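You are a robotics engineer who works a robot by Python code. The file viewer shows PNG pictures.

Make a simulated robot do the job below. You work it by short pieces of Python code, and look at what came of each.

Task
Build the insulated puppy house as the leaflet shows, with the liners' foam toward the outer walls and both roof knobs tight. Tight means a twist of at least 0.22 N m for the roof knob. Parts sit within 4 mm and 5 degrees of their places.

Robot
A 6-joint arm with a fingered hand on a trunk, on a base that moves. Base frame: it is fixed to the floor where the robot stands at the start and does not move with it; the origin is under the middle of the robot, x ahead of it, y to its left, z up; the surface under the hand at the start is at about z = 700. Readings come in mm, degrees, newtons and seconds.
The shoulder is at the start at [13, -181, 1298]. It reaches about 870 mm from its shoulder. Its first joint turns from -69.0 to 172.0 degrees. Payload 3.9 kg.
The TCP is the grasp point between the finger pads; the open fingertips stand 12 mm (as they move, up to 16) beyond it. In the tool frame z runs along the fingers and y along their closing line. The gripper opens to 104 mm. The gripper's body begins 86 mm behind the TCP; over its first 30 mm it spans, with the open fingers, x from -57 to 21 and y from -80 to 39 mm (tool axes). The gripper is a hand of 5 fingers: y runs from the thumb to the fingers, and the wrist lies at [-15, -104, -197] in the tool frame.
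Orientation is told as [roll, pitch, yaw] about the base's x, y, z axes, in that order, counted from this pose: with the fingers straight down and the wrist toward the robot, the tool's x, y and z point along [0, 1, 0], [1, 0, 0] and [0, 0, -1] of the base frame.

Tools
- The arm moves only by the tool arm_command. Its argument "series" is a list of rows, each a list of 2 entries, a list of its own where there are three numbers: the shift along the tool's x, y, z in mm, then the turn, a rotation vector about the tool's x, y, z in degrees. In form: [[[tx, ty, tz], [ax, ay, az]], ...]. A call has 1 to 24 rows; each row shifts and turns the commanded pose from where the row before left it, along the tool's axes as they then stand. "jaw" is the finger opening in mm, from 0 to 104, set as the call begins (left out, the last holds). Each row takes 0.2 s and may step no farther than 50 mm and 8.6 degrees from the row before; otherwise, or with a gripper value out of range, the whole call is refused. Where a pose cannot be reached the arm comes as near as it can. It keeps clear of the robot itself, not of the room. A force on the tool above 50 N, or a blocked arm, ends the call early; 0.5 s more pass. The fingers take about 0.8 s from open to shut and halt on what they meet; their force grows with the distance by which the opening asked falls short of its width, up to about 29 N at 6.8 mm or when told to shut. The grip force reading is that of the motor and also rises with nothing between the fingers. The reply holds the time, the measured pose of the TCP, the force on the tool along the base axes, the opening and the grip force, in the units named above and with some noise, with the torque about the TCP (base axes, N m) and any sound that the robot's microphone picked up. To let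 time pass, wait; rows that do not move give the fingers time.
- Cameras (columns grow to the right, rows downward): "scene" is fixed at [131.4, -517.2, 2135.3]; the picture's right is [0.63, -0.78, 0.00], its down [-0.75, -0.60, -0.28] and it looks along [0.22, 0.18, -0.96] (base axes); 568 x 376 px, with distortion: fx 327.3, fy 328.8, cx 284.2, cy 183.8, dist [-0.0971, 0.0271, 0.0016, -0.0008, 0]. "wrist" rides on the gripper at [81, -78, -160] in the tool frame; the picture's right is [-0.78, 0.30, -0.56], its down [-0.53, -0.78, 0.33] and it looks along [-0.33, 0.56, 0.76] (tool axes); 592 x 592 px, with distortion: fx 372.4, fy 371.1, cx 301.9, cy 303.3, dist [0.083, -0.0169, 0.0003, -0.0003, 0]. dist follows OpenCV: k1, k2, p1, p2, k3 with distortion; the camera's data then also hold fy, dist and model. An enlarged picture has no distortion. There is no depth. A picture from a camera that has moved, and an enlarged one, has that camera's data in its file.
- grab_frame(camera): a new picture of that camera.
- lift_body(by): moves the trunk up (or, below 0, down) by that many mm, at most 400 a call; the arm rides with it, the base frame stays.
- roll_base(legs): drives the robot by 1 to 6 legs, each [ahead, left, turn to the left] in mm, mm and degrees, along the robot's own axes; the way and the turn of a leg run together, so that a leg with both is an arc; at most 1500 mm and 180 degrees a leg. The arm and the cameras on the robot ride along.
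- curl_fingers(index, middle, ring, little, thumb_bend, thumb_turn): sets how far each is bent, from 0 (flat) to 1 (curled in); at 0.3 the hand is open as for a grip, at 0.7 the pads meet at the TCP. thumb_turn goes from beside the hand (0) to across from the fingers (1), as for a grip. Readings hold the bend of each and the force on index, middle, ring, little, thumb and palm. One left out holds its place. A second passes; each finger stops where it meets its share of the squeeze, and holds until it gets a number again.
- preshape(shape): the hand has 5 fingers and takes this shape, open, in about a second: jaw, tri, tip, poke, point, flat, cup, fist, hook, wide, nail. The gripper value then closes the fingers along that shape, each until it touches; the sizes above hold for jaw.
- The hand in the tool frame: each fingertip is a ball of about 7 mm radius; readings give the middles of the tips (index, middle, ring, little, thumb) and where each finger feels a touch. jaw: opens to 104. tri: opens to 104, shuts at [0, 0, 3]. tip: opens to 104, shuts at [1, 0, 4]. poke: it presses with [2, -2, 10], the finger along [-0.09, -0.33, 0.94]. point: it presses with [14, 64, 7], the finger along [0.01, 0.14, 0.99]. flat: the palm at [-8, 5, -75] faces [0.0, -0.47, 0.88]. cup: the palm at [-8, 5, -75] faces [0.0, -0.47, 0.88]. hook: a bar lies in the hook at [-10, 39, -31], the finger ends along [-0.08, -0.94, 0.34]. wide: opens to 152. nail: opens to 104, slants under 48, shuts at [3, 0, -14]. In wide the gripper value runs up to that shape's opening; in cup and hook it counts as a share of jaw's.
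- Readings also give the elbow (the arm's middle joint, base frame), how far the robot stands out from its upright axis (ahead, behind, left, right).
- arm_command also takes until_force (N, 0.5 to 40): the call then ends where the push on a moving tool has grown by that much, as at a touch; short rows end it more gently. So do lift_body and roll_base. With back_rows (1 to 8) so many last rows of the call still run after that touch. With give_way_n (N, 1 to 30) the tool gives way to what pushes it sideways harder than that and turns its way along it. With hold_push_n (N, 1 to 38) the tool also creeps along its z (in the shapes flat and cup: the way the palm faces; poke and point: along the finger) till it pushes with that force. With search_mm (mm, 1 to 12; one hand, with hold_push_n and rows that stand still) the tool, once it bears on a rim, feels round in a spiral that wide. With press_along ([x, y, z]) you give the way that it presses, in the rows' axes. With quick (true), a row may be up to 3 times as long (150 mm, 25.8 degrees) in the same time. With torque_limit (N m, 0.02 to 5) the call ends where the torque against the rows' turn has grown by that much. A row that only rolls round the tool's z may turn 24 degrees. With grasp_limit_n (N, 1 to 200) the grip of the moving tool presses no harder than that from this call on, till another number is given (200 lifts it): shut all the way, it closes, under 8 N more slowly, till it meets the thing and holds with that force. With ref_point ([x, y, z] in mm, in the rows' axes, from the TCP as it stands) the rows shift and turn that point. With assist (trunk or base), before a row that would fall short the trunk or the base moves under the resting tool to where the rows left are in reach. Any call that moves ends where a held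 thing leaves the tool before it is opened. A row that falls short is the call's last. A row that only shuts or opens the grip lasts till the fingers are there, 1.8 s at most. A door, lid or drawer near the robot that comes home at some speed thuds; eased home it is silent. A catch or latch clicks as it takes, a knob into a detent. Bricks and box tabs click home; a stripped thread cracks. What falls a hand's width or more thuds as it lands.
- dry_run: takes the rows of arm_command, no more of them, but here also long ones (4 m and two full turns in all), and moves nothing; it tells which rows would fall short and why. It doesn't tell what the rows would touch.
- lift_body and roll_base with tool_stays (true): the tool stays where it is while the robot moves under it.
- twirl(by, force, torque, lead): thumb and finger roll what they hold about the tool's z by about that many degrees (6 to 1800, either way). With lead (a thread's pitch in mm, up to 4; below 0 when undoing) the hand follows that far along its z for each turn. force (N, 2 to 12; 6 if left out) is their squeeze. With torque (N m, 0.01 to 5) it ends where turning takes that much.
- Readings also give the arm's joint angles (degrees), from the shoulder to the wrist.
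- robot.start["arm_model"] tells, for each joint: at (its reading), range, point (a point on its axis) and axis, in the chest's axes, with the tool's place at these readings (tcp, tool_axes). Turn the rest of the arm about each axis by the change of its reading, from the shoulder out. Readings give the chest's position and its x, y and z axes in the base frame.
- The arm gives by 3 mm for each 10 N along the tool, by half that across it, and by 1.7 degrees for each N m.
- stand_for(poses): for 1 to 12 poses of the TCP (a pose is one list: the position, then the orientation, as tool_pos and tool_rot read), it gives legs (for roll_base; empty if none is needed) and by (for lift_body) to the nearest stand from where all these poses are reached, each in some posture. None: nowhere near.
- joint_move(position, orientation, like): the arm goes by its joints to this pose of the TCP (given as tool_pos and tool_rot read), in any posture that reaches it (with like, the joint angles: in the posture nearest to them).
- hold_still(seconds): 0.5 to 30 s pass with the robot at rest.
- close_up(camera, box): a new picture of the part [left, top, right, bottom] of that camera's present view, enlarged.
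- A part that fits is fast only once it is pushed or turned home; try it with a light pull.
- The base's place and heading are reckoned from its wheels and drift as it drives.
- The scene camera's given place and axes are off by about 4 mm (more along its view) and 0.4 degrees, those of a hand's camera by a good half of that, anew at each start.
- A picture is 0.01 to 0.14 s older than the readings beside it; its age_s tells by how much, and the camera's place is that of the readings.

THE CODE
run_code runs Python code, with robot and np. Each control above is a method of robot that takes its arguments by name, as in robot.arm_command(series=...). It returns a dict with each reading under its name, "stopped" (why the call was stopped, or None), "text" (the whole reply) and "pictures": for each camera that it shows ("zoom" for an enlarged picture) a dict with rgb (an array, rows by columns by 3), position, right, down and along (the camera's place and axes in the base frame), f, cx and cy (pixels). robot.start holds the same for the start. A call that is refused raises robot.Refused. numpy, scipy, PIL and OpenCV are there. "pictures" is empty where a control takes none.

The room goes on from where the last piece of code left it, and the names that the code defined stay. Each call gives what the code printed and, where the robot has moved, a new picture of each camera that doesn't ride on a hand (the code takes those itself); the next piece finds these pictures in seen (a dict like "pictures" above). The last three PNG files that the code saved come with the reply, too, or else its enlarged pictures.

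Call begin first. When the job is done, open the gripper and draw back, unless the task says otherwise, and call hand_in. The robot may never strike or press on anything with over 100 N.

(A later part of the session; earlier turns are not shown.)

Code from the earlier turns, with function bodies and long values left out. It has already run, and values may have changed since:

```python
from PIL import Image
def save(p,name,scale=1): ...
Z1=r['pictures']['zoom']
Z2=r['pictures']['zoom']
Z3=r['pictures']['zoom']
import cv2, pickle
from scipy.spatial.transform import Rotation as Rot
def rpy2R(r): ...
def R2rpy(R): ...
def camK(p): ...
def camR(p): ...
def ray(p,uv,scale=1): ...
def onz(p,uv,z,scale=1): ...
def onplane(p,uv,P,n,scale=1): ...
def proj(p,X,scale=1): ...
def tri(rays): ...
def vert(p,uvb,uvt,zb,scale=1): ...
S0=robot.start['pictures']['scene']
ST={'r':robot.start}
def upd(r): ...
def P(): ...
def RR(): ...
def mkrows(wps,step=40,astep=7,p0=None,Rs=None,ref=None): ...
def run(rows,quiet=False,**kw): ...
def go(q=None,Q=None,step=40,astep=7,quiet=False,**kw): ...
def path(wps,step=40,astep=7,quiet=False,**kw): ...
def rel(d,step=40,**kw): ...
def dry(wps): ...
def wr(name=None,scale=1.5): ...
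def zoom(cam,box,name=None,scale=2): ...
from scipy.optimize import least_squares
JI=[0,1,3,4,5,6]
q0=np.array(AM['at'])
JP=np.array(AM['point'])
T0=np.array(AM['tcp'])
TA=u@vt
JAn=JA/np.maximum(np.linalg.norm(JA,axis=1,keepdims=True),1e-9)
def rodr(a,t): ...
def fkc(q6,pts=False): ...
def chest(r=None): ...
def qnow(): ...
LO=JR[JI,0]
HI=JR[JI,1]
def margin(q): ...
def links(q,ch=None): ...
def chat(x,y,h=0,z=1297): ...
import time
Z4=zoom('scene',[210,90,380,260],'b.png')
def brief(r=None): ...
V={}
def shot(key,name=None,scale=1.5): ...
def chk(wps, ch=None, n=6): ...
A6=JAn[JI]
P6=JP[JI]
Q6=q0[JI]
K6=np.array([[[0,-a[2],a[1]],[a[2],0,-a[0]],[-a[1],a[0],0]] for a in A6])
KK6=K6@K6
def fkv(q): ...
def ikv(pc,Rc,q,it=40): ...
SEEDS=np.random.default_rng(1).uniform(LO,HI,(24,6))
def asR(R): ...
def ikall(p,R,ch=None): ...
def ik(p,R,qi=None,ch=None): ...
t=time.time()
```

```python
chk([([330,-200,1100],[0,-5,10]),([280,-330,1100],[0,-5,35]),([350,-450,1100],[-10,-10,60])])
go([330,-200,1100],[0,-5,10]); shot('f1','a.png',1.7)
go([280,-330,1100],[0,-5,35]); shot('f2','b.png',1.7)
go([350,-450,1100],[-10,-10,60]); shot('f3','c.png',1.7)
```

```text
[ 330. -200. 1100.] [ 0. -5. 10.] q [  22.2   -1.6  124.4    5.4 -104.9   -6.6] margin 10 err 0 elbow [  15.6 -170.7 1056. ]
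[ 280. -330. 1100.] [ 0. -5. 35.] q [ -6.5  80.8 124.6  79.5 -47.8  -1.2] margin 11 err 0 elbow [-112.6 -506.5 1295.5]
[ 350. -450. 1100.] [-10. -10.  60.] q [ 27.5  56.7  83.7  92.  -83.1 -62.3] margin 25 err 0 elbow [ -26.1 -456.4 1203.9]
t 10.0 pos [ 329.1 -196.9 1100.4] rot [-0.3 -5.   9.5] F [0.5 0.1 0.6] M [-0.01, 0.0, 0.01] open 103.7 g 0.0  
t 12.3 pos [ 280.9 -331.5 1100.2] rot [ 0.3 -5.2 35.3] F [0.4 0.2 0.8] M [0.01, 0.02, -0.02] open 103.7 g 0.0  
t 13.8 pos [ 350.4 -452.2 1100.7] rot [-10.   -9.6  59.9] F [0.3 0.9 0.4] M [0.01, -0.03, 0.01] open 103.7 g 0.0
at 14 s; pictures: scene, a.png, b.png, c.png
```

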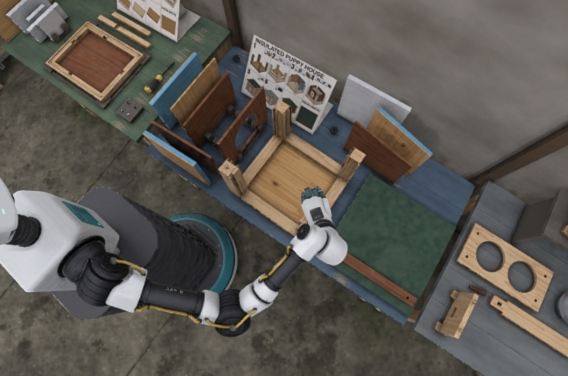

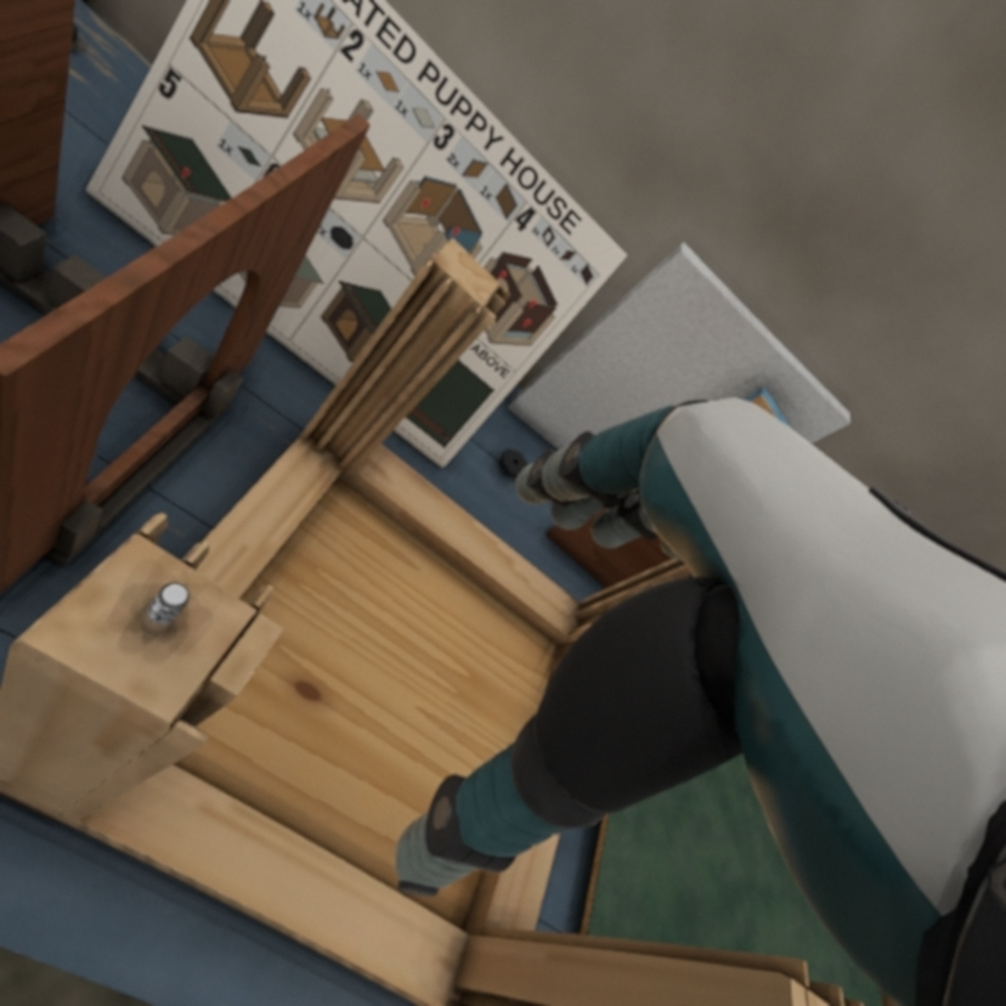

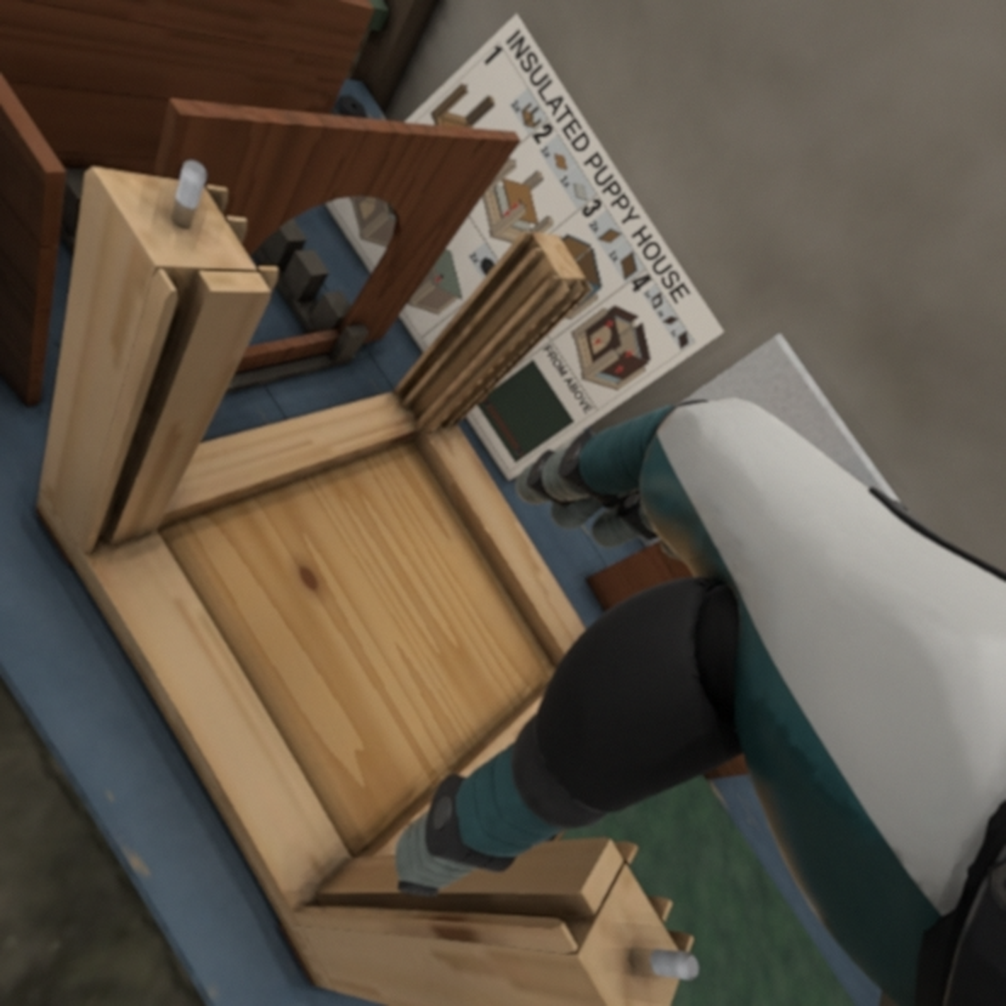

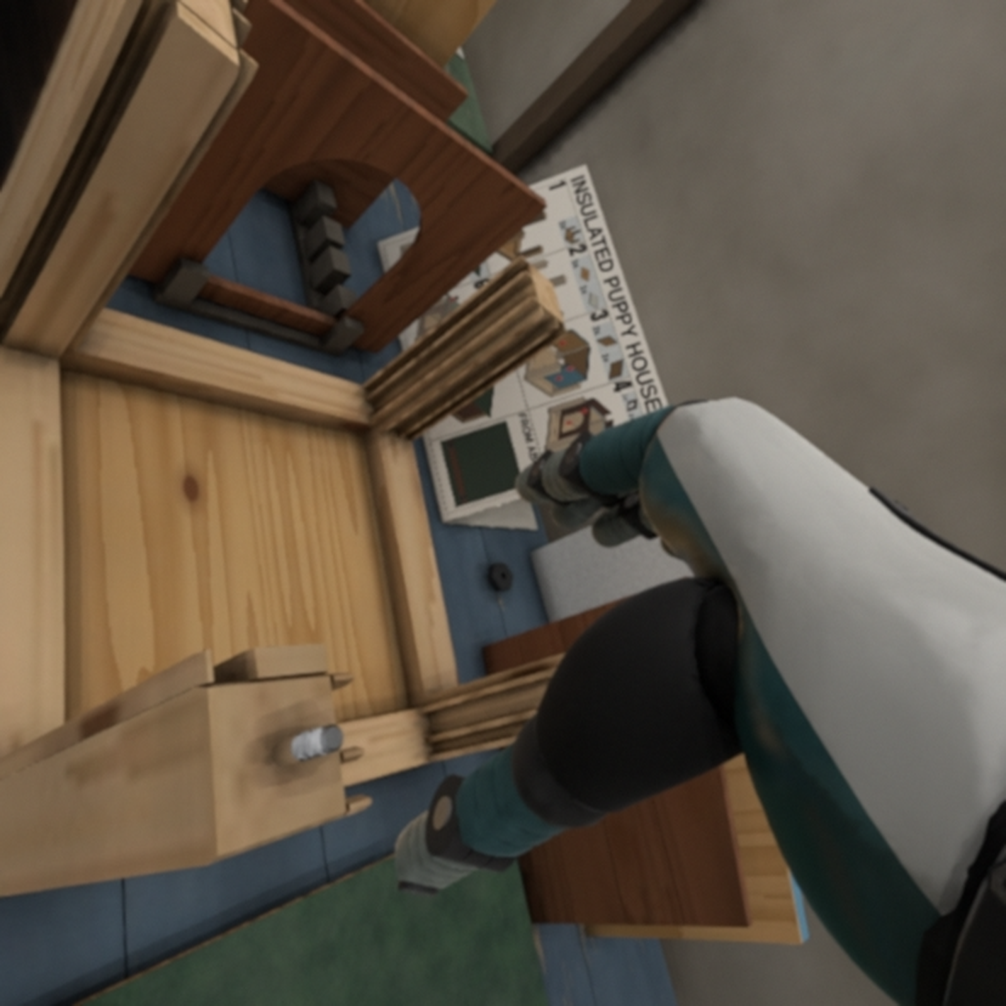

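```python
def T(*obs,s=1.7):
    X,e=tri([ray(V[k],uv,s) for k,uv in obs]); return X,e
print('studFL',T(('f1',(174,595)),('f2',(194,167))))
print('studFR',T(('f3',(332,739)),('f2',(692,966))))
print('FL outer top',T(('f1',(13,643)),('f2',(92,167))))
print('FL top front-in',T(('f1',(168,724)),('f2',(156,267))))
print('FR top',T(('f3',(207,686)),('f2',(578,955))))
print('recess BL top',T(('f1',(341,474)),('f2',(416,434)),('f3',(372,427))))
print('knot',T(('f1',(307,690)),('f2',(308,577)),('f3',(191,487))))
print('knob',T(('f1',(513,461)),('f3',(502,576))))
print('door top far',T(('f1',(366,121)),('f2',(518,137)),('f3',(545,207))))
print('door top near',T(('f1',(7,374)),('f2',(183,114))))
Z5=zoom('scene',[262,95,302,145],'a.png'); Z6=zoom('scene',[212,150,252,200],'b.png'); Z7=zoom('scene',[330,140,375,190],'c.png')
```

```text
studFL (array([ 298. , -117.7, 1056.7]), [0.8, 0.8])
studFR (array([ 319.5, -471.2, 1055.7]), [0.3, 0.3])
FL outer top (array([ 274. ,  -96.1, 1030.3]), [0.1, 0.1])
FL top front-in (array([ 277.3, -141.3, 1029.8]), [0.4, 0.4])
FR top (array([ 295.2, -449.4, 1031. ]), [0.5, 0.5])
recess BL top (array([ 603.6, -125.6,  735.1]), [2.1, 1.2, 3.2])
knot (array([ 425.3, -223.9,  714.7]), [0.4, 0.7, 0.4])
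knob (array([ 817.4, -271.9,  700.7]), [0.4, 0.4])
door top far (array([659. ,  16.4, 985.2]), [1.2, 2.3, 1.9])
door top near (array([353.1, -18.1, 992.2]), [0.3, 0.3])
at 14 s; pictures: a.png, b.png, c.png
```

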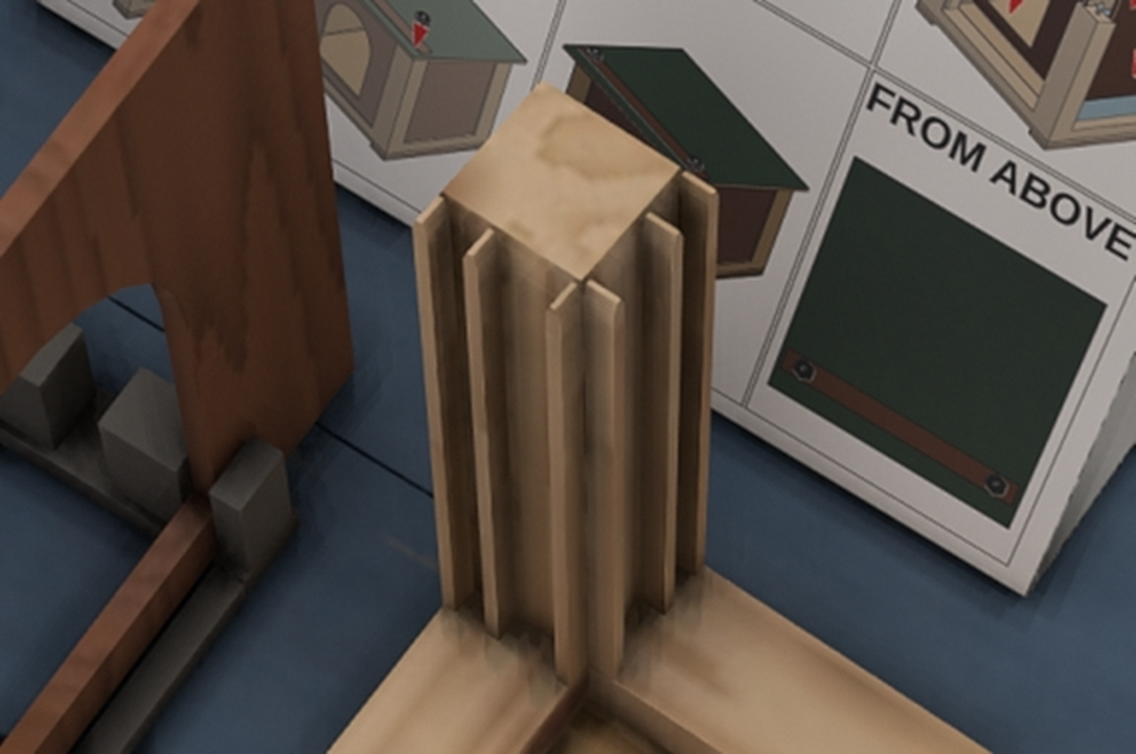

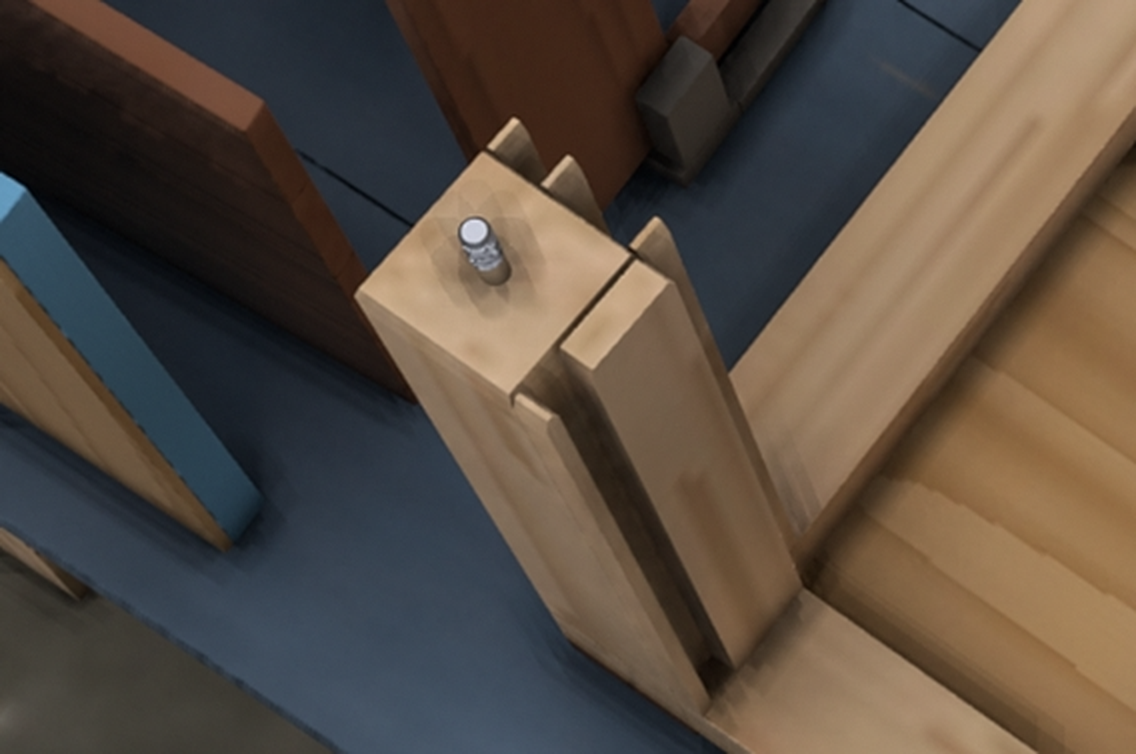

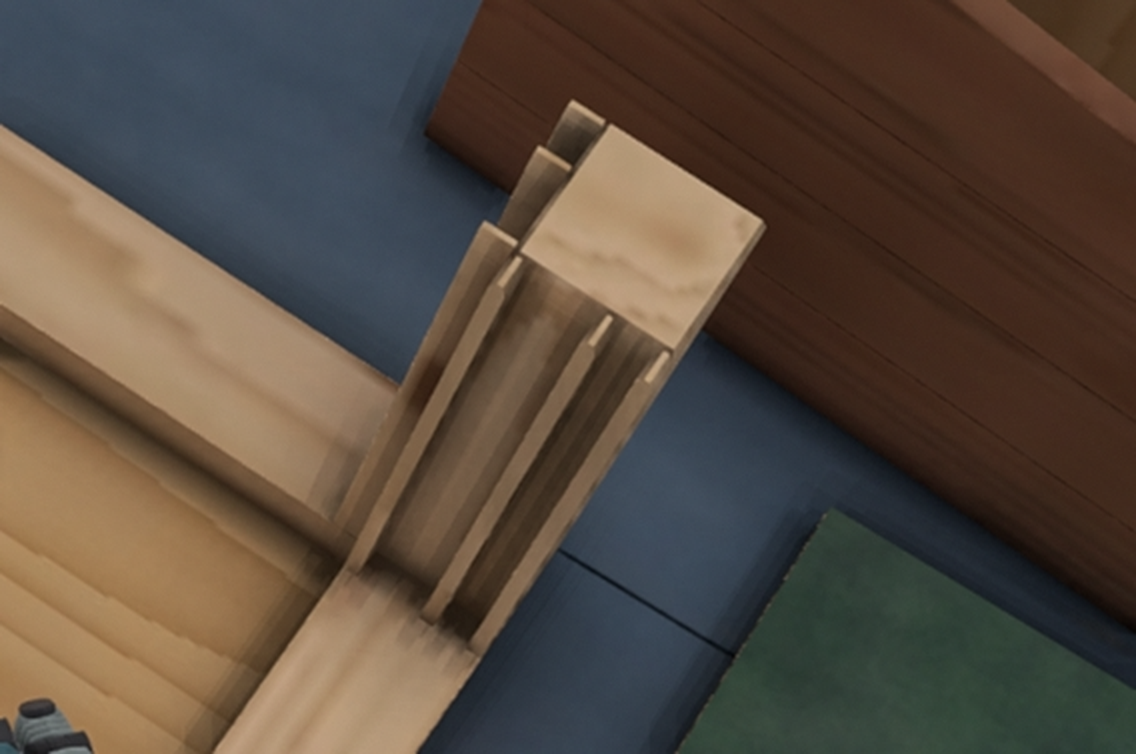

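```python
wps=[([350,-450,1130],[-10,-10,60]),([430,-400,1130],[-5,-5,60]),([480,-300,1120],[0,0,45]),([480,-200,1120],[0,5,10]),([480,-150,1120],[5,0,-25]),([420,-250,1120],[10,0,-30]),([420,-350,1120],[10,-5,0]),([500,-400,1120],[0,-10,20])]
chk(wps)
```

```text
[ 350. -450. 1130.] [-10. -10.  60.] q [ 31.1  56.9  84.4  91.5 -86.1 -59.5] margin 29 err 0 elbow [ -20.9 -458.8 1212.7]
[ 430. -400. 1130.] [-5. -5. 60.] q [  54.7   33.6   64.1   62.3 -101.3  -62.5] margin 14 err 0 elbow [ 102.5 -364.6 1217.1]
[ 480. -300. 1120.] [ 0.  0. 45.] q [ 57.1  17.6  64.5  40.4 -97.3 -43.5] margin 14 err 0 elbow [ 141.4 -281.2 1205.8]
[ 480. -200. 1120.] [-0.  5. 10.] q [ 51.   -1.7  77.    3.6 -96.3  -7.5] margin 18 err 0 elbow [ 135.9 -171.3 1167.1]
[ 480. -150. 1120.] [  5.   0. -25.] q [ 46.4 -14.7  78.5 -25.5 -89.9  26.1] margin 8 err 0 elbow [ 112.4  -97.3 1153.1]
[ 420. -250. 1120.] [ 10.   0. -30.] q [ 36.9  -0.3  99.5 -11.  -99.3  28.1] margin 10 err 0 elbow [  82.4 -179.4 1105.3]
[ 420. -350. 1120.] [10. -5.  0.] q [ 33.3  29.7  98.3  37.2 -87.6   9.9] margin 16 err 0 elbow [  43.  -345.2 1128.1]
[ 500. -400. 1120.] [  0. -10.  20.] q [ 51.2  27.6  66.7  42.9 -78.5 -28.2] margin 29 err 0 elbow [ 107.6 -334.8 1191.7]
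at 14 s; pictures: none, as the robot has not moved
```

```python
for i,(p,R) in enumerate(wps):
    go(p,R); upd(robot.hold_still(seconds=0.5)); shot('c%d'%i)
def sheet(keys,name,w=592,cols=3):
    rows=(len(keys)+cols-1)//cols; im=Image.new('RGB',(w*cols,w*rows))
    for i,k in enumerate(keys): im.paste(Image.fromarray(V[k]['rgb'].astype(np.uint8)).resize((w,w)),((i%cols)*w,(i//cols)*w))
    im.save(name)
sheet(['c0','c1','c2','c3'],'a.png',cols=2); sheet(['c4','c5','c6','c7'],'b.png',cols=2)
for k in ['c0','c3','c5']:
    p=V[k]; print(p['tR'].T@(p['position']-p['tp']), np.round(p['tR'].T@camR(p),4).tolist())
```

```text
t 15.2 pos [ 348.8 -448.8 1130. ] rot [-10.   -9.7  59.8] F [-0.2  0.6 -0.6] M [-0.02, -0.01, 0.01] open 103.7 g 0.2  
t 16.8 pos [ 429.4 -401.1 1130.1] rot [-5.1 -5.3 60.2] F [ 0.6 -0.4 -0.2] M [0.0, 0.02, 0.01] open 103.8 g 0.0  
t 18.5 pos [ 479.6 -300.1 1120.3] rot [ 0.   0.1 45.1] F [-0.4  0.8  0.4] M [-0.03, 0.0, -0.01] open 103.8 g 0.0  
t 20.6 pos [ 479.6 -200.6 1121.2] rot [0.2 5.1 9.6] F [-0.1 -0.5  0.8] M [-0.01, 0.01, 0.04] open 103.8 g 0.1  
t 22.8 pos [ 479.9 -149.4 1121.3] rot [  5.1   0.2 -24.8] F [-0.2 -0.6  0.9] M [0.02, 0.02, -0.01] open 103.8 g 0.1  
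t 24.4 pos [ 420.8 -249.3 1119.6] rot [ 10.3  -0.1 -30.1] F [ 0.2 -0.8 -0.5] M [0.02, 0.05, -0.01] open 103.8 g 0.0  
t 26.4 pos [ 421.  -349.  1119.1] rot [ 9.9 -5.   0.3] F [-0.2 -0.5  0.6] M [-0.03, 0.01, 0.04] open 103.8 g 0.1  
t 28.9 pos [ 500.1 -399.5 1120. ] rot [ 0.2 -9.8 19.8] F [-0.9 -0.6  0.6] M [-0.01, -0.02, 0.02] open 103.8 g 0.0  
[  80.1  -76.8 -159.8] [[-0.7764, -0.5344, -0.3341], [0.2944, -0.7762, 0.5575], [-0.5573, 0.3345, 0.76]]
[  81.2  -76.2 -160.8] [[-0.7755, -0.5359, -0.3339], [0.2962, -0.7758, 0.5571], [-0.5576, 0.3331, 0.7604]]
[  81.7  -77.7 -160.5] [[-0.7763, -0.5347, -0.3338], [0.2982, -0.7781, 0.5528], [-0.5553, 0.3296, 0.7635]]
at 29 s; pictures: scene, a.png, b.png
```

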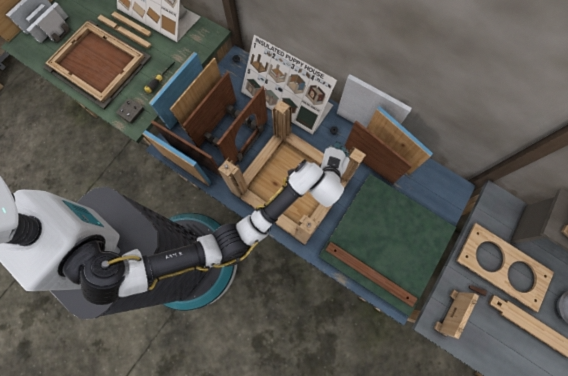

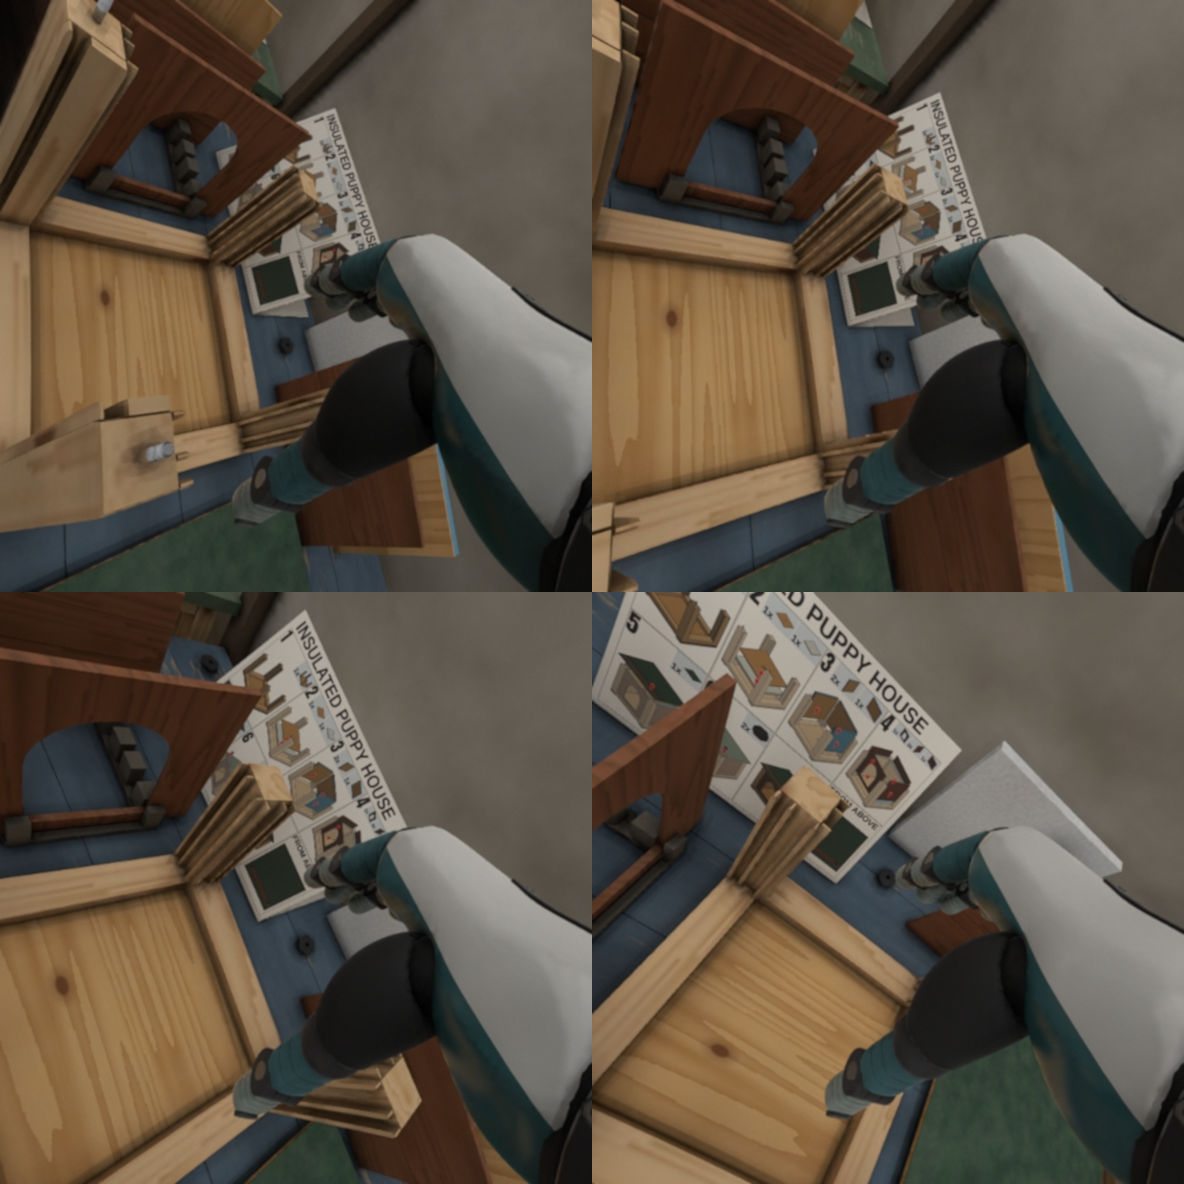

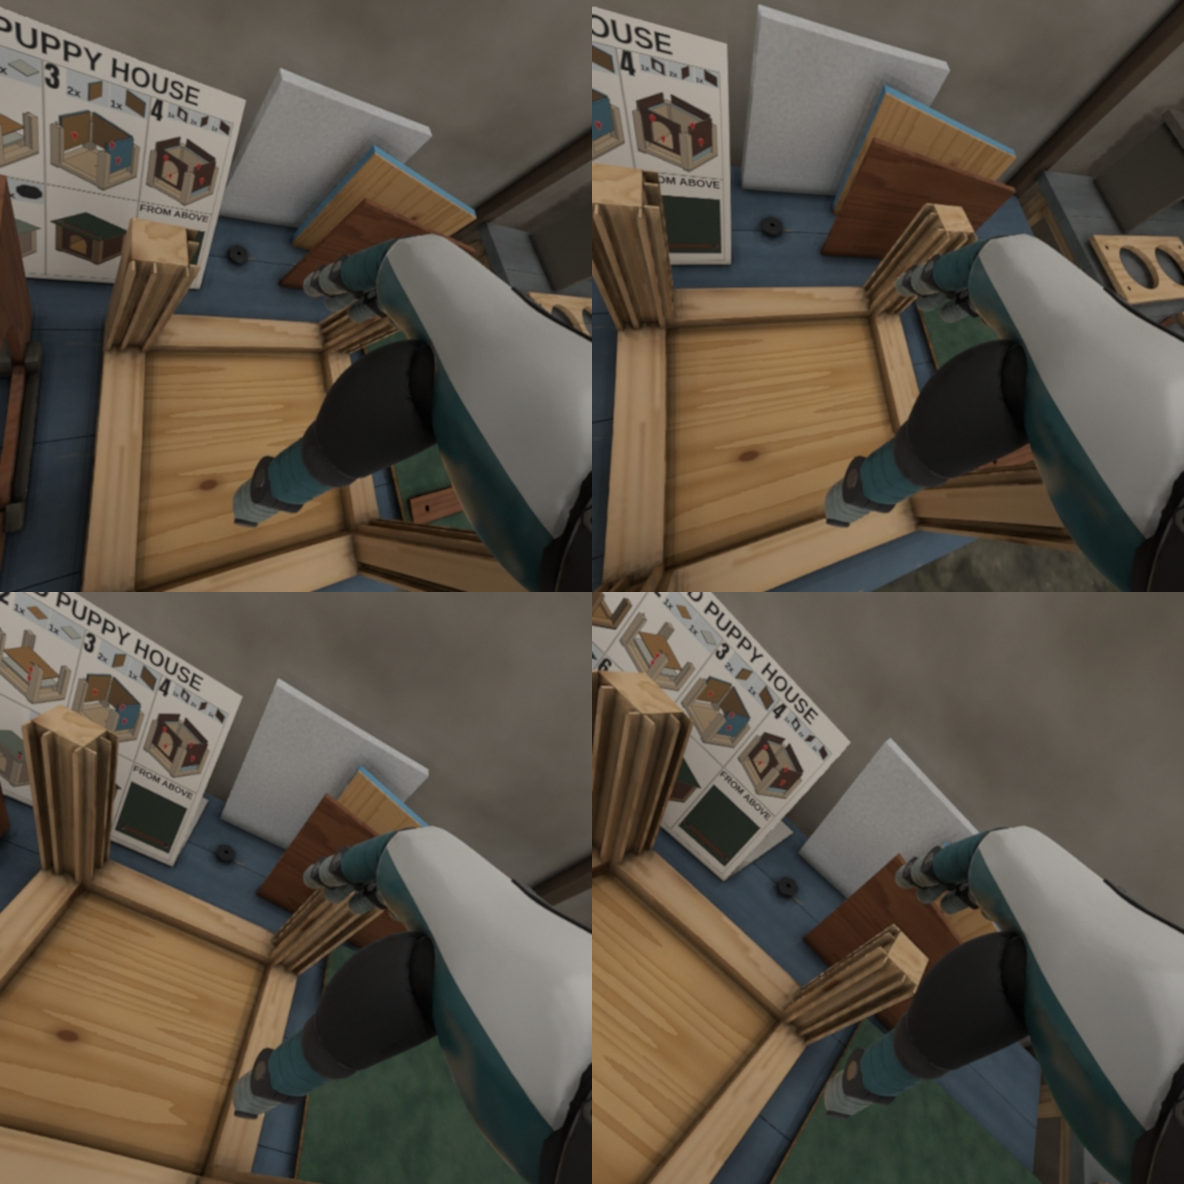

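```python
for i in range(5):
    r=upd(robot.hold_still(seconds=0.5)); p=wr()
    print(r['tool_pos'],r['tool_rot'],list(p['position']),list(p['along']),r['joint angles'],r['robot x, y, heading'],r['chest position'])
r=robot.grab_frame(camera='wrist'); print(r.keys()); print(r['text'])
print(cv2.__version__)
```

```text
[499.9, -399.7, 1120.0] [0.3, -9.8, 19.9] [np.float64(376.8), np.float64(-359.9), np.float64(1264.2)] [np.float64(0.7491), np.float64(-0.0795), np.float64(-0.6576)] [50.9, 27.5, 0.0, 67.9, 42.7, -79.3, -27.3] [-150.7, 4.1, -0.1] [-177.7, -4.9, 1351.0]
[499.9, -399.7, 1120.0] [0.3, -9.8, 19.9] [np.float64(376.8), np.float64(-359.9), np.float64(1264.2)] [np.float64(0.7491), np.float64(-0.0795), np.float64(-0.6576)] [50.9, 27.5, 0.0, 67.9, 42.7, -79.3, -27.3] [-150.7, 4.1, -0.1] [-177.7, -4.9, 1351.0]
[499.9, -399.6, 1120.0] [0.3, -9.8, 19.9] [np.float64(376.8), np.float64(-359.9), np.float64(1264.2)] [np.float64(0.7491), np.float64(-0.0794), np.float64(-0.6576)] [50.9, 27.5, 0.0, 67.9, 42.7, -79.3, -27.3] [-150.7, 4.1, -0.1] [-177.7, -4.9, 1351.0]
[499.9, -399.6, 1119.9] [0.3, -9.8, 19.9] [np.float64(376.8), np.float64(-359.9), np.float64(1264.2)] [np.float64(0.7491), np.float64(-0.0794), np.float64(-0.6576)] [50.9, 27.5, 0.0, 67.9, 42.7, -79.3, -27.3] [-150.7, 4.1, -0.1] [-177.7, -4.9, 1351.0]
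[499.9, -399.6, 1119.9] [0.3, -9.8, 19.9] [np.float64(376.8), np.float64(-359.9), np.float64(1264.2)] [np.float64(0.7491), np.float64(-0.0794), np.float64(-0.6576)] [50.9, 27.5, 0.0, 67.9, 42.7, -79.3, -27.3] [-150.7, 4.1, -0.1] [-177.7, -4.9, 1351.0]
dict_keys(['stopped', 'text', 'taken', 'pictures'])
taken
4.12.0
at 32 s; pictures: scene
```

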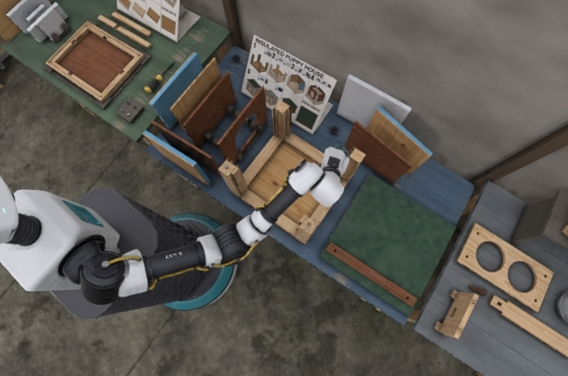

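```python
for k,p in V.items():
    print(k,p['tR'].T@(p['position']-p['tp']), np.round(np.degrees(Rot.from_matrix((V['c0']['tR'].T@camR(V['c0'])).T@p['tR'].T@camR(p)).as_rotvec()),2).tolist())
handpoly=np.array([(296,280),(330,250),(385,228),(445,225),(592,315),(592,592),(520,592),(470,540),(425,455),(340,495),(240,535),(225,490),(260,445),(300,420),(325,365),(370,340),(330,318)])
HM=np.full((592,592),255,np.uint8); cv2.fillPoly(HM,[handpoly],0); HM=cv2.erode(HM,np.ones((9,9)))
sift=cv2.SIFT_create(contrastThreshold=0.012,edgeThreshold=8)
def feats(p,mask=None,up=2):
    g=cv2.cvtColor(p['rgb'].astype(np.uint8),cv2.COLOR_RGB2GRAY); g=cv2.resize(g,None,fx=up,fy=up,interpolation=cv2.INTER_CUBIC)
    m=None if mask is None else cv2.resize(mask,None,fx=up,fy=up,interpolation=cv2.INTER_NEAREST)
    kp,de=sift.detectAndCompute(g,m); uv=(np.array([k.pt for k in kp])+0.25)/up-0.5
    K,d=camK(p); n=cv2.undistortPoints(uv.reshape(-1,1,2),K,d).reshape(-1,2)
    de=np.sqrt(de/de.sum(1,keepdims=True))
    return dict(uv=uv,n=n,de=de.astype(np.float32))
FT={k:feats(p,HM) for k,p in V.items()}
print({k:len(f['uv']) for k,f in FT.items()})
def match(pa,fa,pb,fb,tol=5):
    m=cv2.BFMatcher().knnMatch(fa['de'],fb['de'],k=2); out=[]
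    Ra,Rb=camR(pa),camR(pb)
    for a,b in m:
        if a.distance<0.75*b.distance:
            va=Ra@np.r_[fa['n'][a.queryIdx],1]; vb=Rb@np.r_[fb['n'][a.trainIdx],1]
            X,e=tri([(pa['position'],va/np.linalg.norm(va)),(pb['position'],vb/np.linalg.norm(vb))])
            if e[0]<tol and 660<X[2]<1080 and 100<X[0]<1100: out.append((a.queryIdx,a.trainIdx))
    return out
keys=list(V); par={}
def find(a):
    while par.setdefault(a,a)!=a: a=par[a]
    return a
for i,a in enumerate(keys):
    for b in keys[i+1:]:
        for (u,v) in match(V[a],FT[a],V[b],FT[b]): par[find((a,u))]=find((b,v))
tr={}
for n in list(par): tr.setdefault(find(n),[]).append(n)
tracks=[t for t in tr.values() if len(t)>=3 and len(set(k for k,_ in t))==len(t)]
print(len(tracks),{k:sum(any(a==k for a,_ in t) for t in tracks) for k in keys})
```

```text
f1 [  81.6  -76.6 -159.3] [-0.11, -0.14, -0.07]
f2 [  81.5  -77.6 -161.3] [-0.18, -0.1, -0.09]
f3 [  80.5  -76.7 -158.6] [-0.18, 0.07, -0.04]
c0 [  80.1  -76.8 -159.8] [-0.0, 0.0, 0.0]
c1 [  79.6  -77.8 -159.7] [-0.08, -0.13, -0.23]
c2 [  81.   -77.6 -160.9] [-0.05, -0.07, -0.11]
c3 [  81.2  -76.2 -160.8] [-0.02, -0.03, -0.12]
c4 [  81.   -77.  -159.1] [-0.12, 0.04, -0.08]
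c5 [  81.7  -77.7 -160.5] [-0.27, -0.21, -0.14]
c6 [  80.6  -77.5 -159.8] [-0.08, -0.13, -0.12]
c7 [  80.   -76.3 -159.1] [-0.05, -0.16, -0.26]
{'f1': 1228, 'f2': 1108, 'f3': 989, 'c0': 962, 'c1': 918, 'c2': 1109, 'c3': 1206, 'c4': 1081, 'c5': 795, 'c6': 993, 'c7': 1020}
812 {'f1': 345, 'f2': 374, 'f3': 292, 'c0': 283, 'c1': 344, 'c2': 416, 'c3': 421, 'c4': 361, 'c5': 212, 'c6': 413, 'c7': 384}
at 32 s; pictures: none, as the robot has not moved
```

```python
from scipy.sparse import lil_matrix
def BA(keys,tracks,V,FT,sp=3,sr=0.4):
    ci=[];pi=[];ob=[];X0=[]
    for j,t in enumerate(tracks):
        X,e=tri([ray(V[k],FT[k]['uv'][i]) for k,i in t]); X0.append(X)
        for k,i in t: ci.append(keys.index(k));pi.append(j);ob.append(FT[k]['n'][i])
    ci=np.array(ci);pi=np.array(pi);ob=np.array(ob);X=np.array(X0)
    C0=np.array([V[k]['position'] for k in keys],float);Rc0=np.array([camR(V[k]) for k in keys]); f=np.array([V[k]['f'] for k in keys])[ci]
    C=C0.copy();Rc=Rc0.copy();nc=len(keys);npt=len(X)
    for it in range(15):
        Xc=np.einsum('nji,nj->ni',Rc[ci],X[pi]-C[ci]); pr=Xc[:,:2]/Xc[:,2:]
        r=(pr-ob)*f[:,None]; rn=np.linalg.norm(r,axis=1); s=max(0.4,3*0.6**it); w=1/(1+(rn/s)**2)/0.3**2
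        Jp=np.zeros((len(r),2,3));Jp[:,0,0]=1;Jp[:,1,1]=1;Jp[:,:,2]=-pr;Jp*=(f/Xc[:,2])[:,None,None]
        JX=Jp@Rc[ci].transpose(0,2,1)
        S=np.zeros((len(r),3,3));S[:,0,1]=-Xc[:,2];S[:,0,2]=Xc[:,1];S[:,1,0]=Xc[:,2];S[:,1,2]=-Xc[:,0];S[:,2,0]=-Xc[:,1];S[:,2,1]=Xc[:,0]
        JC=np.concatenate([-JX,Jp@S],2)
        U=np.zeros((nc,6,6));Vv=np.zeros((npt,3,3));W=np.zeros((nc,npt,6,3));gc=np.zeros((nc,6));gp=np.zeros((npt,3))
        np.add.at(U,ci,w[:,None,None]*JC.transpose(0,2,1)@JC);np.add.at(Vv,pi,w[:,None,None]*JX.transpose(0,2,1)@JX)
        np.add.at(W,(ci,pi),w[:,None,None]*JC.transpose(0,2,1)@JX)
        np.add.at(gc,ci,w[:,None]*np.einsum('nij,ni->nj',JC,r));np.add.at(gp,pi,w[:,None]*np.einsum('nij,ni->nj',JX,r))
        pw=np.r_[[1/sp**2]*3,[1/np.radians(sr)**2]*3]
        dv=np.c_[C-C0,Rot.from_matrix(Rc0.transpose(0,2,1)@Rc).as_rotvec()]
        U+=np.diag(pw);gc+=pw*dv
        Vi=np.linalg.inv(Vv+1e-6*np.eye(3)); Y=W@Vi
        Sm=-np.einsum('apij,bpkj->aibk',Y,W,optimize=True).reshape(6*nc,6*nc)
        for a in range(nc): Sm[6*a:6*a+6,6*a:6*a+6]+=U[a]
        dc=-np.linalg.solve(Sm,(gc-np.einsum('apij,pj->ai',Y,gp)).ravel()).reshape(nc,6)
        dp=-np.einsum('pij,pj->pi',Vi,gp+np.einsum('apij,ai->pj',W,dc))
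        C+=dc[:,:3];Rc=Rc@Rot.from_rotvec(dc[:,3:]).as_matrix();X+=dp
    print('median px',np.median(rn),'inl',np.mean(rn<1))
    return C,Rc,X,(ci,pi,rn)
Cb,Rb,Xb,info=BA(keys,tracks,V,FT)
def handeye(Cg,Rg,Cb,Rb,t0=np.zeros(3),r0=np.eye(3),scale=True):
    def f(x):
        G=Rot.from_rotvec(x[6:9]).as_matrix(); m=Cb.mean(0)
        Cw=(Cb-m)@G.T*(1+x[12])+m+x[9:12]; Rw=G@Rb
        Cp=Cg+Rg@(t0+x[:3]); Rp=Rg@r0@Rot.from_rotvec(x[3:6]).as_matrix()
        return np.r_[(Cw-Cp).ravel()/0.7,np.degrees(Rot.from_matrix(Rp.transpose(0,2,1)@Rw).as_rotvec()).ravel()/0.1,x[:3]/2.5,np.degrees(x[3:6])/0.25]
    s=least_squares(f,np.zeros(13)); n=len(Cb)
    cov=np.linalg.inv(s.jac.T@s.jac); sd=np.sqrt(np.diag(cov))
    print('dt',s.x[:3],'sd',sd[:3],'dr',np.round(np.degrees(s.x[3:6]),2).tolist(),np.round(np.degrees(sd[3:6]),2).tolist(),'scale',round(s.x[12],4),'rms pos',round(0.7*s.fun[:3*n].std(),2),'rot',round(0.1*s.fun[3*n:6*n].std(),3))
    return s.x
x1=handeye(np.array([V[k]['position'] for k in keys]),np.array([camR(V[k]) for k in keys]),Cb,Rb)
tc=np.mean([V[k]['tR'].T@(V[k]['position']-V[k]['tp']) for k in keys],0); Rtc=Rot.from_matrix([V[k]['tR'].T@camR(V[k]) for k in keys]).mean().as_matrix()
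x2=handeye(np.array([V[k]['tp'] for k in keys]),np.array([V[k]['tR'] for k in keys]),Cb,Rb,tc,Rtc)
```

```text
median px 0.15756021152666283 inl 0.9243172951885565
dt [-0.2 -0.8 -0.6] sd [1.  0.8 1.8] dr [0.05, 0.26, 0.3] [0.07, 0.06, 0.09] scale 0.0011 rms pos 0.67 rot 0.046
dt [ 0.2 -0.1  0.8] sd [0.6 0.7 2. ] dr [0.06, 0.28, 0.21] [0.07, 0.06, 0.09] scale -0.002 rms pos 0.58 rot 0.075
at 32 s; pictures: none, as the robot has not moved
```

```python
def align(x,Cb,Rb,Xb):
    G=Rot.from_rotvec(x[6:9]).as_matrix(); m=Cb.mean(0); F=lambda A:(A-m)@G.T*(1+x[12])+m+x[9:12]
    return F(Cb),G@Rb,F(Xb)
xa=(x1+x2)/2
Cw,Rw,Xw=align(xa,Cb,Rb,Xb)
def setpose(p,C,R):
    if 'raw' not in p: p['raw']=(np.array(p['position'],float),camR(p))
    p['position']=np.array(C);p['right'],p['down'],p['along']=R.T
    return p
RAW={k:(np.array(V[k]['position']),camR(V[k])) for k in keys}
for i,k in enumerate(keys): setpose(V[k],Cw[i],Rw[i])
dRc=Rot.from_matrix([RAW[k][1].T@Rw[i] for i,k in enumerate(keys)]).mean().as_matrix()
dtc=np.mean([RAW[k][1].T@(Cw[i]-RAW[k][0]) for i,k in enumerate(keys)],0)
TC=np.mean([V[k]['tR'].T@(Cw[i]-V[k]['tp']) for i,k in enumerate(keys)],0); RTC=Rot.from_matrix([V[k]['tR'].T@Rw[i] for i,k in enumerate(keys)]).mean().as_matrix()
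print(dtc,TC,np.round(np.degrees(Rot.from_matrix(dRc).as_rotvec()),2).tolist())
for i,k in enumerate(keys):
    a=RAW[k][0]+RAW[k][1]@dtc-Cw[i]; b=V[k]['tp']+V[k]['tR']@TC-Cw[i]; print(k,a,b,(a+b)/2)
ci,pi,rn=info
good=np.array([rn[pi==j].max()<0.8 for j in range(len(tracks))])
MAPX=[];MAPD=[];MAPI=[]
for j,t in enumerate(tracks):
    if good[j]:
        for k,i in t: MAPX.append(Xw[j]);MAPD.append(FT[k]['de'][i]);MAPI.append(j)
MAPX=np.array(MAPX);MAPD=np.array(MAPD);MAPI=np.array(MAPI); print(good.sum())
def mapmatch(p,f,tol=15):
    m=cv2.BFMatcher().knnMatch(f['de'],MAPD,k=12); out=[]
    for c in m:
        a=c[0]; b=next((x for x in c[1:] if np.linalg.norm(MAPX[x.trainIdx]-MAPX[a.trainIdx])>3),c[-1])
        if a.distance<0.8*b.distance:
            o,v=ray(p,f['uv'][a.queryIdx])
            if np.linalg.norm(np.cross(MAPX[a.trainIdx]-o,v))<tol: out.append((a.queryIdx,a.trainIdx))
    return np.array(out).reshape(-1,2)
SO=[]
for box in ([235,30,345,140],[200,80,330,190],[230,130,370,240],[310,70,440,180]):
    z=zoom('scene',box); f=feats(z); m=mapmatch(z,f); print(len(m))
    for a,b in m: SO.append((f['n'][a],MAPX[b]))
print(np.array([s[1] for s in SO])[::6])
```

```text
[-0.4 -0.3 -0.1] [  81.3  -77.  -159.8] [0.05, 0.27, 0.26]
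f1 [ 0.1  0.5 -1.3] [-0.3 -0.3 -0.7] [-0.1  0.1 -1. ]
f2 [-1.4 -0.1  0.6] [-0.4 -0.3 -0.8] [-0.9 -0.2 -0.1]
f3 [ 0.7 -0.1 -0.8] [-0.1 -0.3  0.4] [ 0.3 -0.2 -0.2]
c0 [ 0.4  0.1 -0.5] [-0.4  0.3 -0.6] [ 0.   0.2 -0.5]
c1 [ 0.1 -0.3 -0.9] [-0.6  0.8 -0.8] [-0.3  0.2 -0.9]
c2 [ 0.4 -0.4  1.4] [ 0.9 -0.2  0.4] [ 0.6 -0.3  0.9]
c3 [1.2 0.  0.4] [ 0.3 -0.5 -0.4] [ 0.8 -0.3  0. ]
c4 [ 0.  -0.9  0.3] [-0.2 -1.1  1.1] [-0.1 -1.   0.7]
c5 [-0.1  1.  -0.1] [ 0.1  0.  -0.8] [ 0.   0.5 -0.4]
c6 [-1.2  0.3  0.5] [-0.8  0.4  0.7] [-1.   0.4  0.6]
c7 [1.1 0.4 0.6] [-0.   0.8  1.2] [0.5 0.6 0.9]
582
236
65
18
92
[[ 578.5   38.5  754.3]
 [ 579.8   10.7  744.9]
 [ 589.1    0.9  760.9]
 [ 768.5  106.2  822.2]
 [ 823.   126.3  925.9]
 [ 831.   118.9  930.6]
 [ 790.9   85.8  855. ]
 [ 811.    91.7  906.5]
 [ 792.4   65.2  860.1]
 [ 797.3   62.2  866.1]
 [ 766.6   34.   806.2]
 [ 839.7   82.9  946.4]
 [ 795.    35.3  857.2]
 [ 797.7   27.1  860.7]
 [ 797.8   22.   860.8]
 [ 847.7   49.   949.8]
 [ 630.4 -141.3  745.2]
 [ 813.6   -5.3  883.6]
 [ 836.2    5.   924.3]
 [ 853.3   14.2  951.5]
 [ 848.6    3.4  944.5]
 [ 812.   -41.1  874.8]
 [ 809.6  -51.   867.9]
 [ 782.9  -87.9  819.1]
 [ 854.7  -28.8  952.6]
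 [ 852.7  -38.6  953.2]
 [ 821.2  -77.6  885.9]
 [ 855.2  -54.   948. ]
 [ 858.4  -58.7  952.3]
 [ 803.7 -112.8  853.3]
 [ 789.  -140.8  828.3]
 [ 810.9 -129.9  859.4]
 [ 864.2  -87.5  957.1]
 [ 866.3 -116.7  957.7]
 [ 811.8 -160.7  857.6]
 [ 849.5 -128.1  927.2]
 [ 860.7 -125.6  945.7]
 [ 813.2 -178.1  857.3]
 [ 868.1 -134.4  958.7]
 [ 814.5 -260.1  712. ]
 [ 441.6 -190.2  721.1]
 [ 437.2 -217.6  722.3]
 [ 630.4 -141.3  745.2]
 [ 817.8  -55.3  884.8]
 [ 804.5 -105.1  851.7]
 [ 811.8 -117.3  864.5]
 [ 810.9 -129.9  859.4]
 [ 834.4 -131.   896.5]
 [ 846.8 -132.2  922.1]
 [ 856.7 -177.3  931. ]
 [ 813.7 -313.3  700.1]
 [ 359.4 -218.8  721.2]
 [ 600.4 -106.9  747.9]
 [ 813.7 -313.3  700.1]
 [ 815.4  -38.   880.6]
 [ 841.9  -32.3  928. ]
 [ 806.8  -75.1  861.9]
 [ 802.9 -101.9  849.8]
 [ 820.7 -101.5  881.1]
 [ 812.3 -124.   863.5]
 [ 789.4 -154.3  816.4]
 [ 799.8 -153.4  837.8]
 [ 866.3 -116.7  957.7]
 [ 811.8 -160.7  857.6]
 [ 849.5 -128.1  927.2]
 [ 863.8 -125.7  951.8]
 [ 866.2 -129.2  955.2]
 [ 854.5 -150.6  931.4]
 [ 824.6 -273.4  713.6]]
at 32 s; pictures: 069_zoom.png, 070_zoom.png, 071_zoom.png
```

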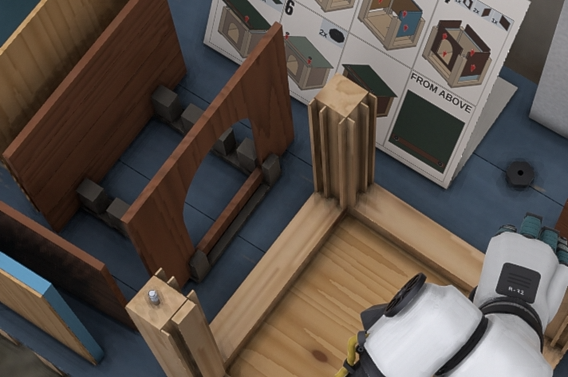

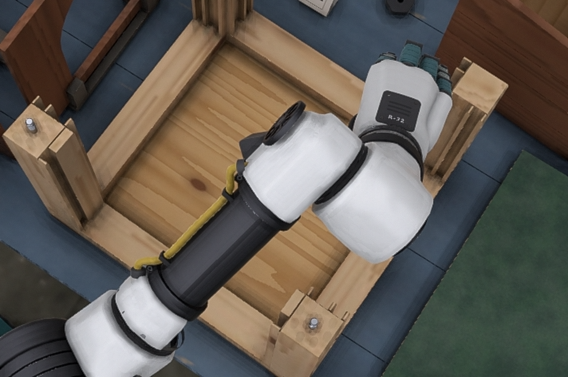

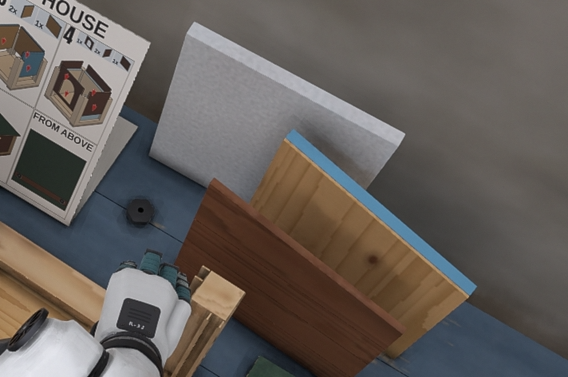

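```python
sFL=T(('f1',(174,595)),('f2',(194,167))); sFR=T(('f3',(332,739)),('f2',(692,966))); print(sFL,sFR)
oFL=T(('f1',(13,643)),('f2',(92,167))); iFL=T(('f1',(168,724)),('f2',(156,267))); print(oFL,iFL)
def nrm(p,uv,s):
    K,d=camK(p); return cv2.undistortPoints(((np.array(uv,float)+.5)/s-.5).reshape(1,1,2),K,d).ravel()
man=[(nrm(Z6,(474,230),2),sFL[0]),(nrm(Z6,(355,295),2),oFL[0]),(nrm(Z6,(510,396),2),iFL[0]),(nrm(Z4,(628,594),2),sFR[0])]
N=np.array([s[0] for s in SO]+[m[0] for m in man]*10);XX=np.array([s[1] for s in SO]+[m[1] for m in man]*10)
Cs0=np.array(S0['position']);Rs0=camR(S0)
def f(x):
    Xc=(XX-Cs0-x[:3])@(Rs0@Rot.from_rotvec(x[3:]).as_matrix()); return np.r_[((Xc[:,:2]/Xc[:,2:]-N)*Xc[:,2:]).ravel(),x[:3]/5,np.degrees(x[3:])/0.4]
s=least_squares(f,np.zeros(6),loss='soft_l1',f_scale=1); print(s.x[:3],np.round(np.degrees(s.x[3:]),2).tolist(),np.median(np.abs(s.fun)),s.fun[-14:-6])
CS=Cs0+s.x[:3];RS=Rs0@Rot.from_rotvec(s.x[3:]).as_matrix()
for z in (S0,Z1,Z2,Z3,Z4,Z5,Z6,Z7): setpose(z,CS,RS)
def sz(box,name=None,scale=2): return setpose(zoom('scene',box,name,scale),CS,RS)
zt=(oFL[0][2]+iFL[0][2])/2
print('FL',[onz(Z6,uv,zt,2) for uv in [(355,295),(510,396),(633,255),(484,151)]])
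save(V['c3'],'a.png',2);save(V['c2'],'b.png',2);save(V['c6'],'c.png',2)
```

```text
(array([ 299.6, -118.2, 1057.6]), [0.2, 0.2]) (array([ 319.6, -470.3, 1056.2]), [0.1, 0.1])
(array([ 275.7,  -96.5, 1031.4]), [0.8, 0.8]) (array([ 278.7, -141.8, 1031.1]), [0.3, 0.3])
[ 4.7 -0.3 -4.1] [-0.28, -0.23, 0.14] 0.32318150353887165 [-0.6  0.9  0.  -0.9 -0.5  0.1  1.  -0.6]
FL [array([ 275. ,  -97. , 1031.2]), array([ 279.1, -142.1, 1031.2]), array([ 323.4, -141.7, 1031.2]), array([ 321. ,  -96.9, 1031.2])]
at 32 s; pictures: a.png, b.png, c.png
```

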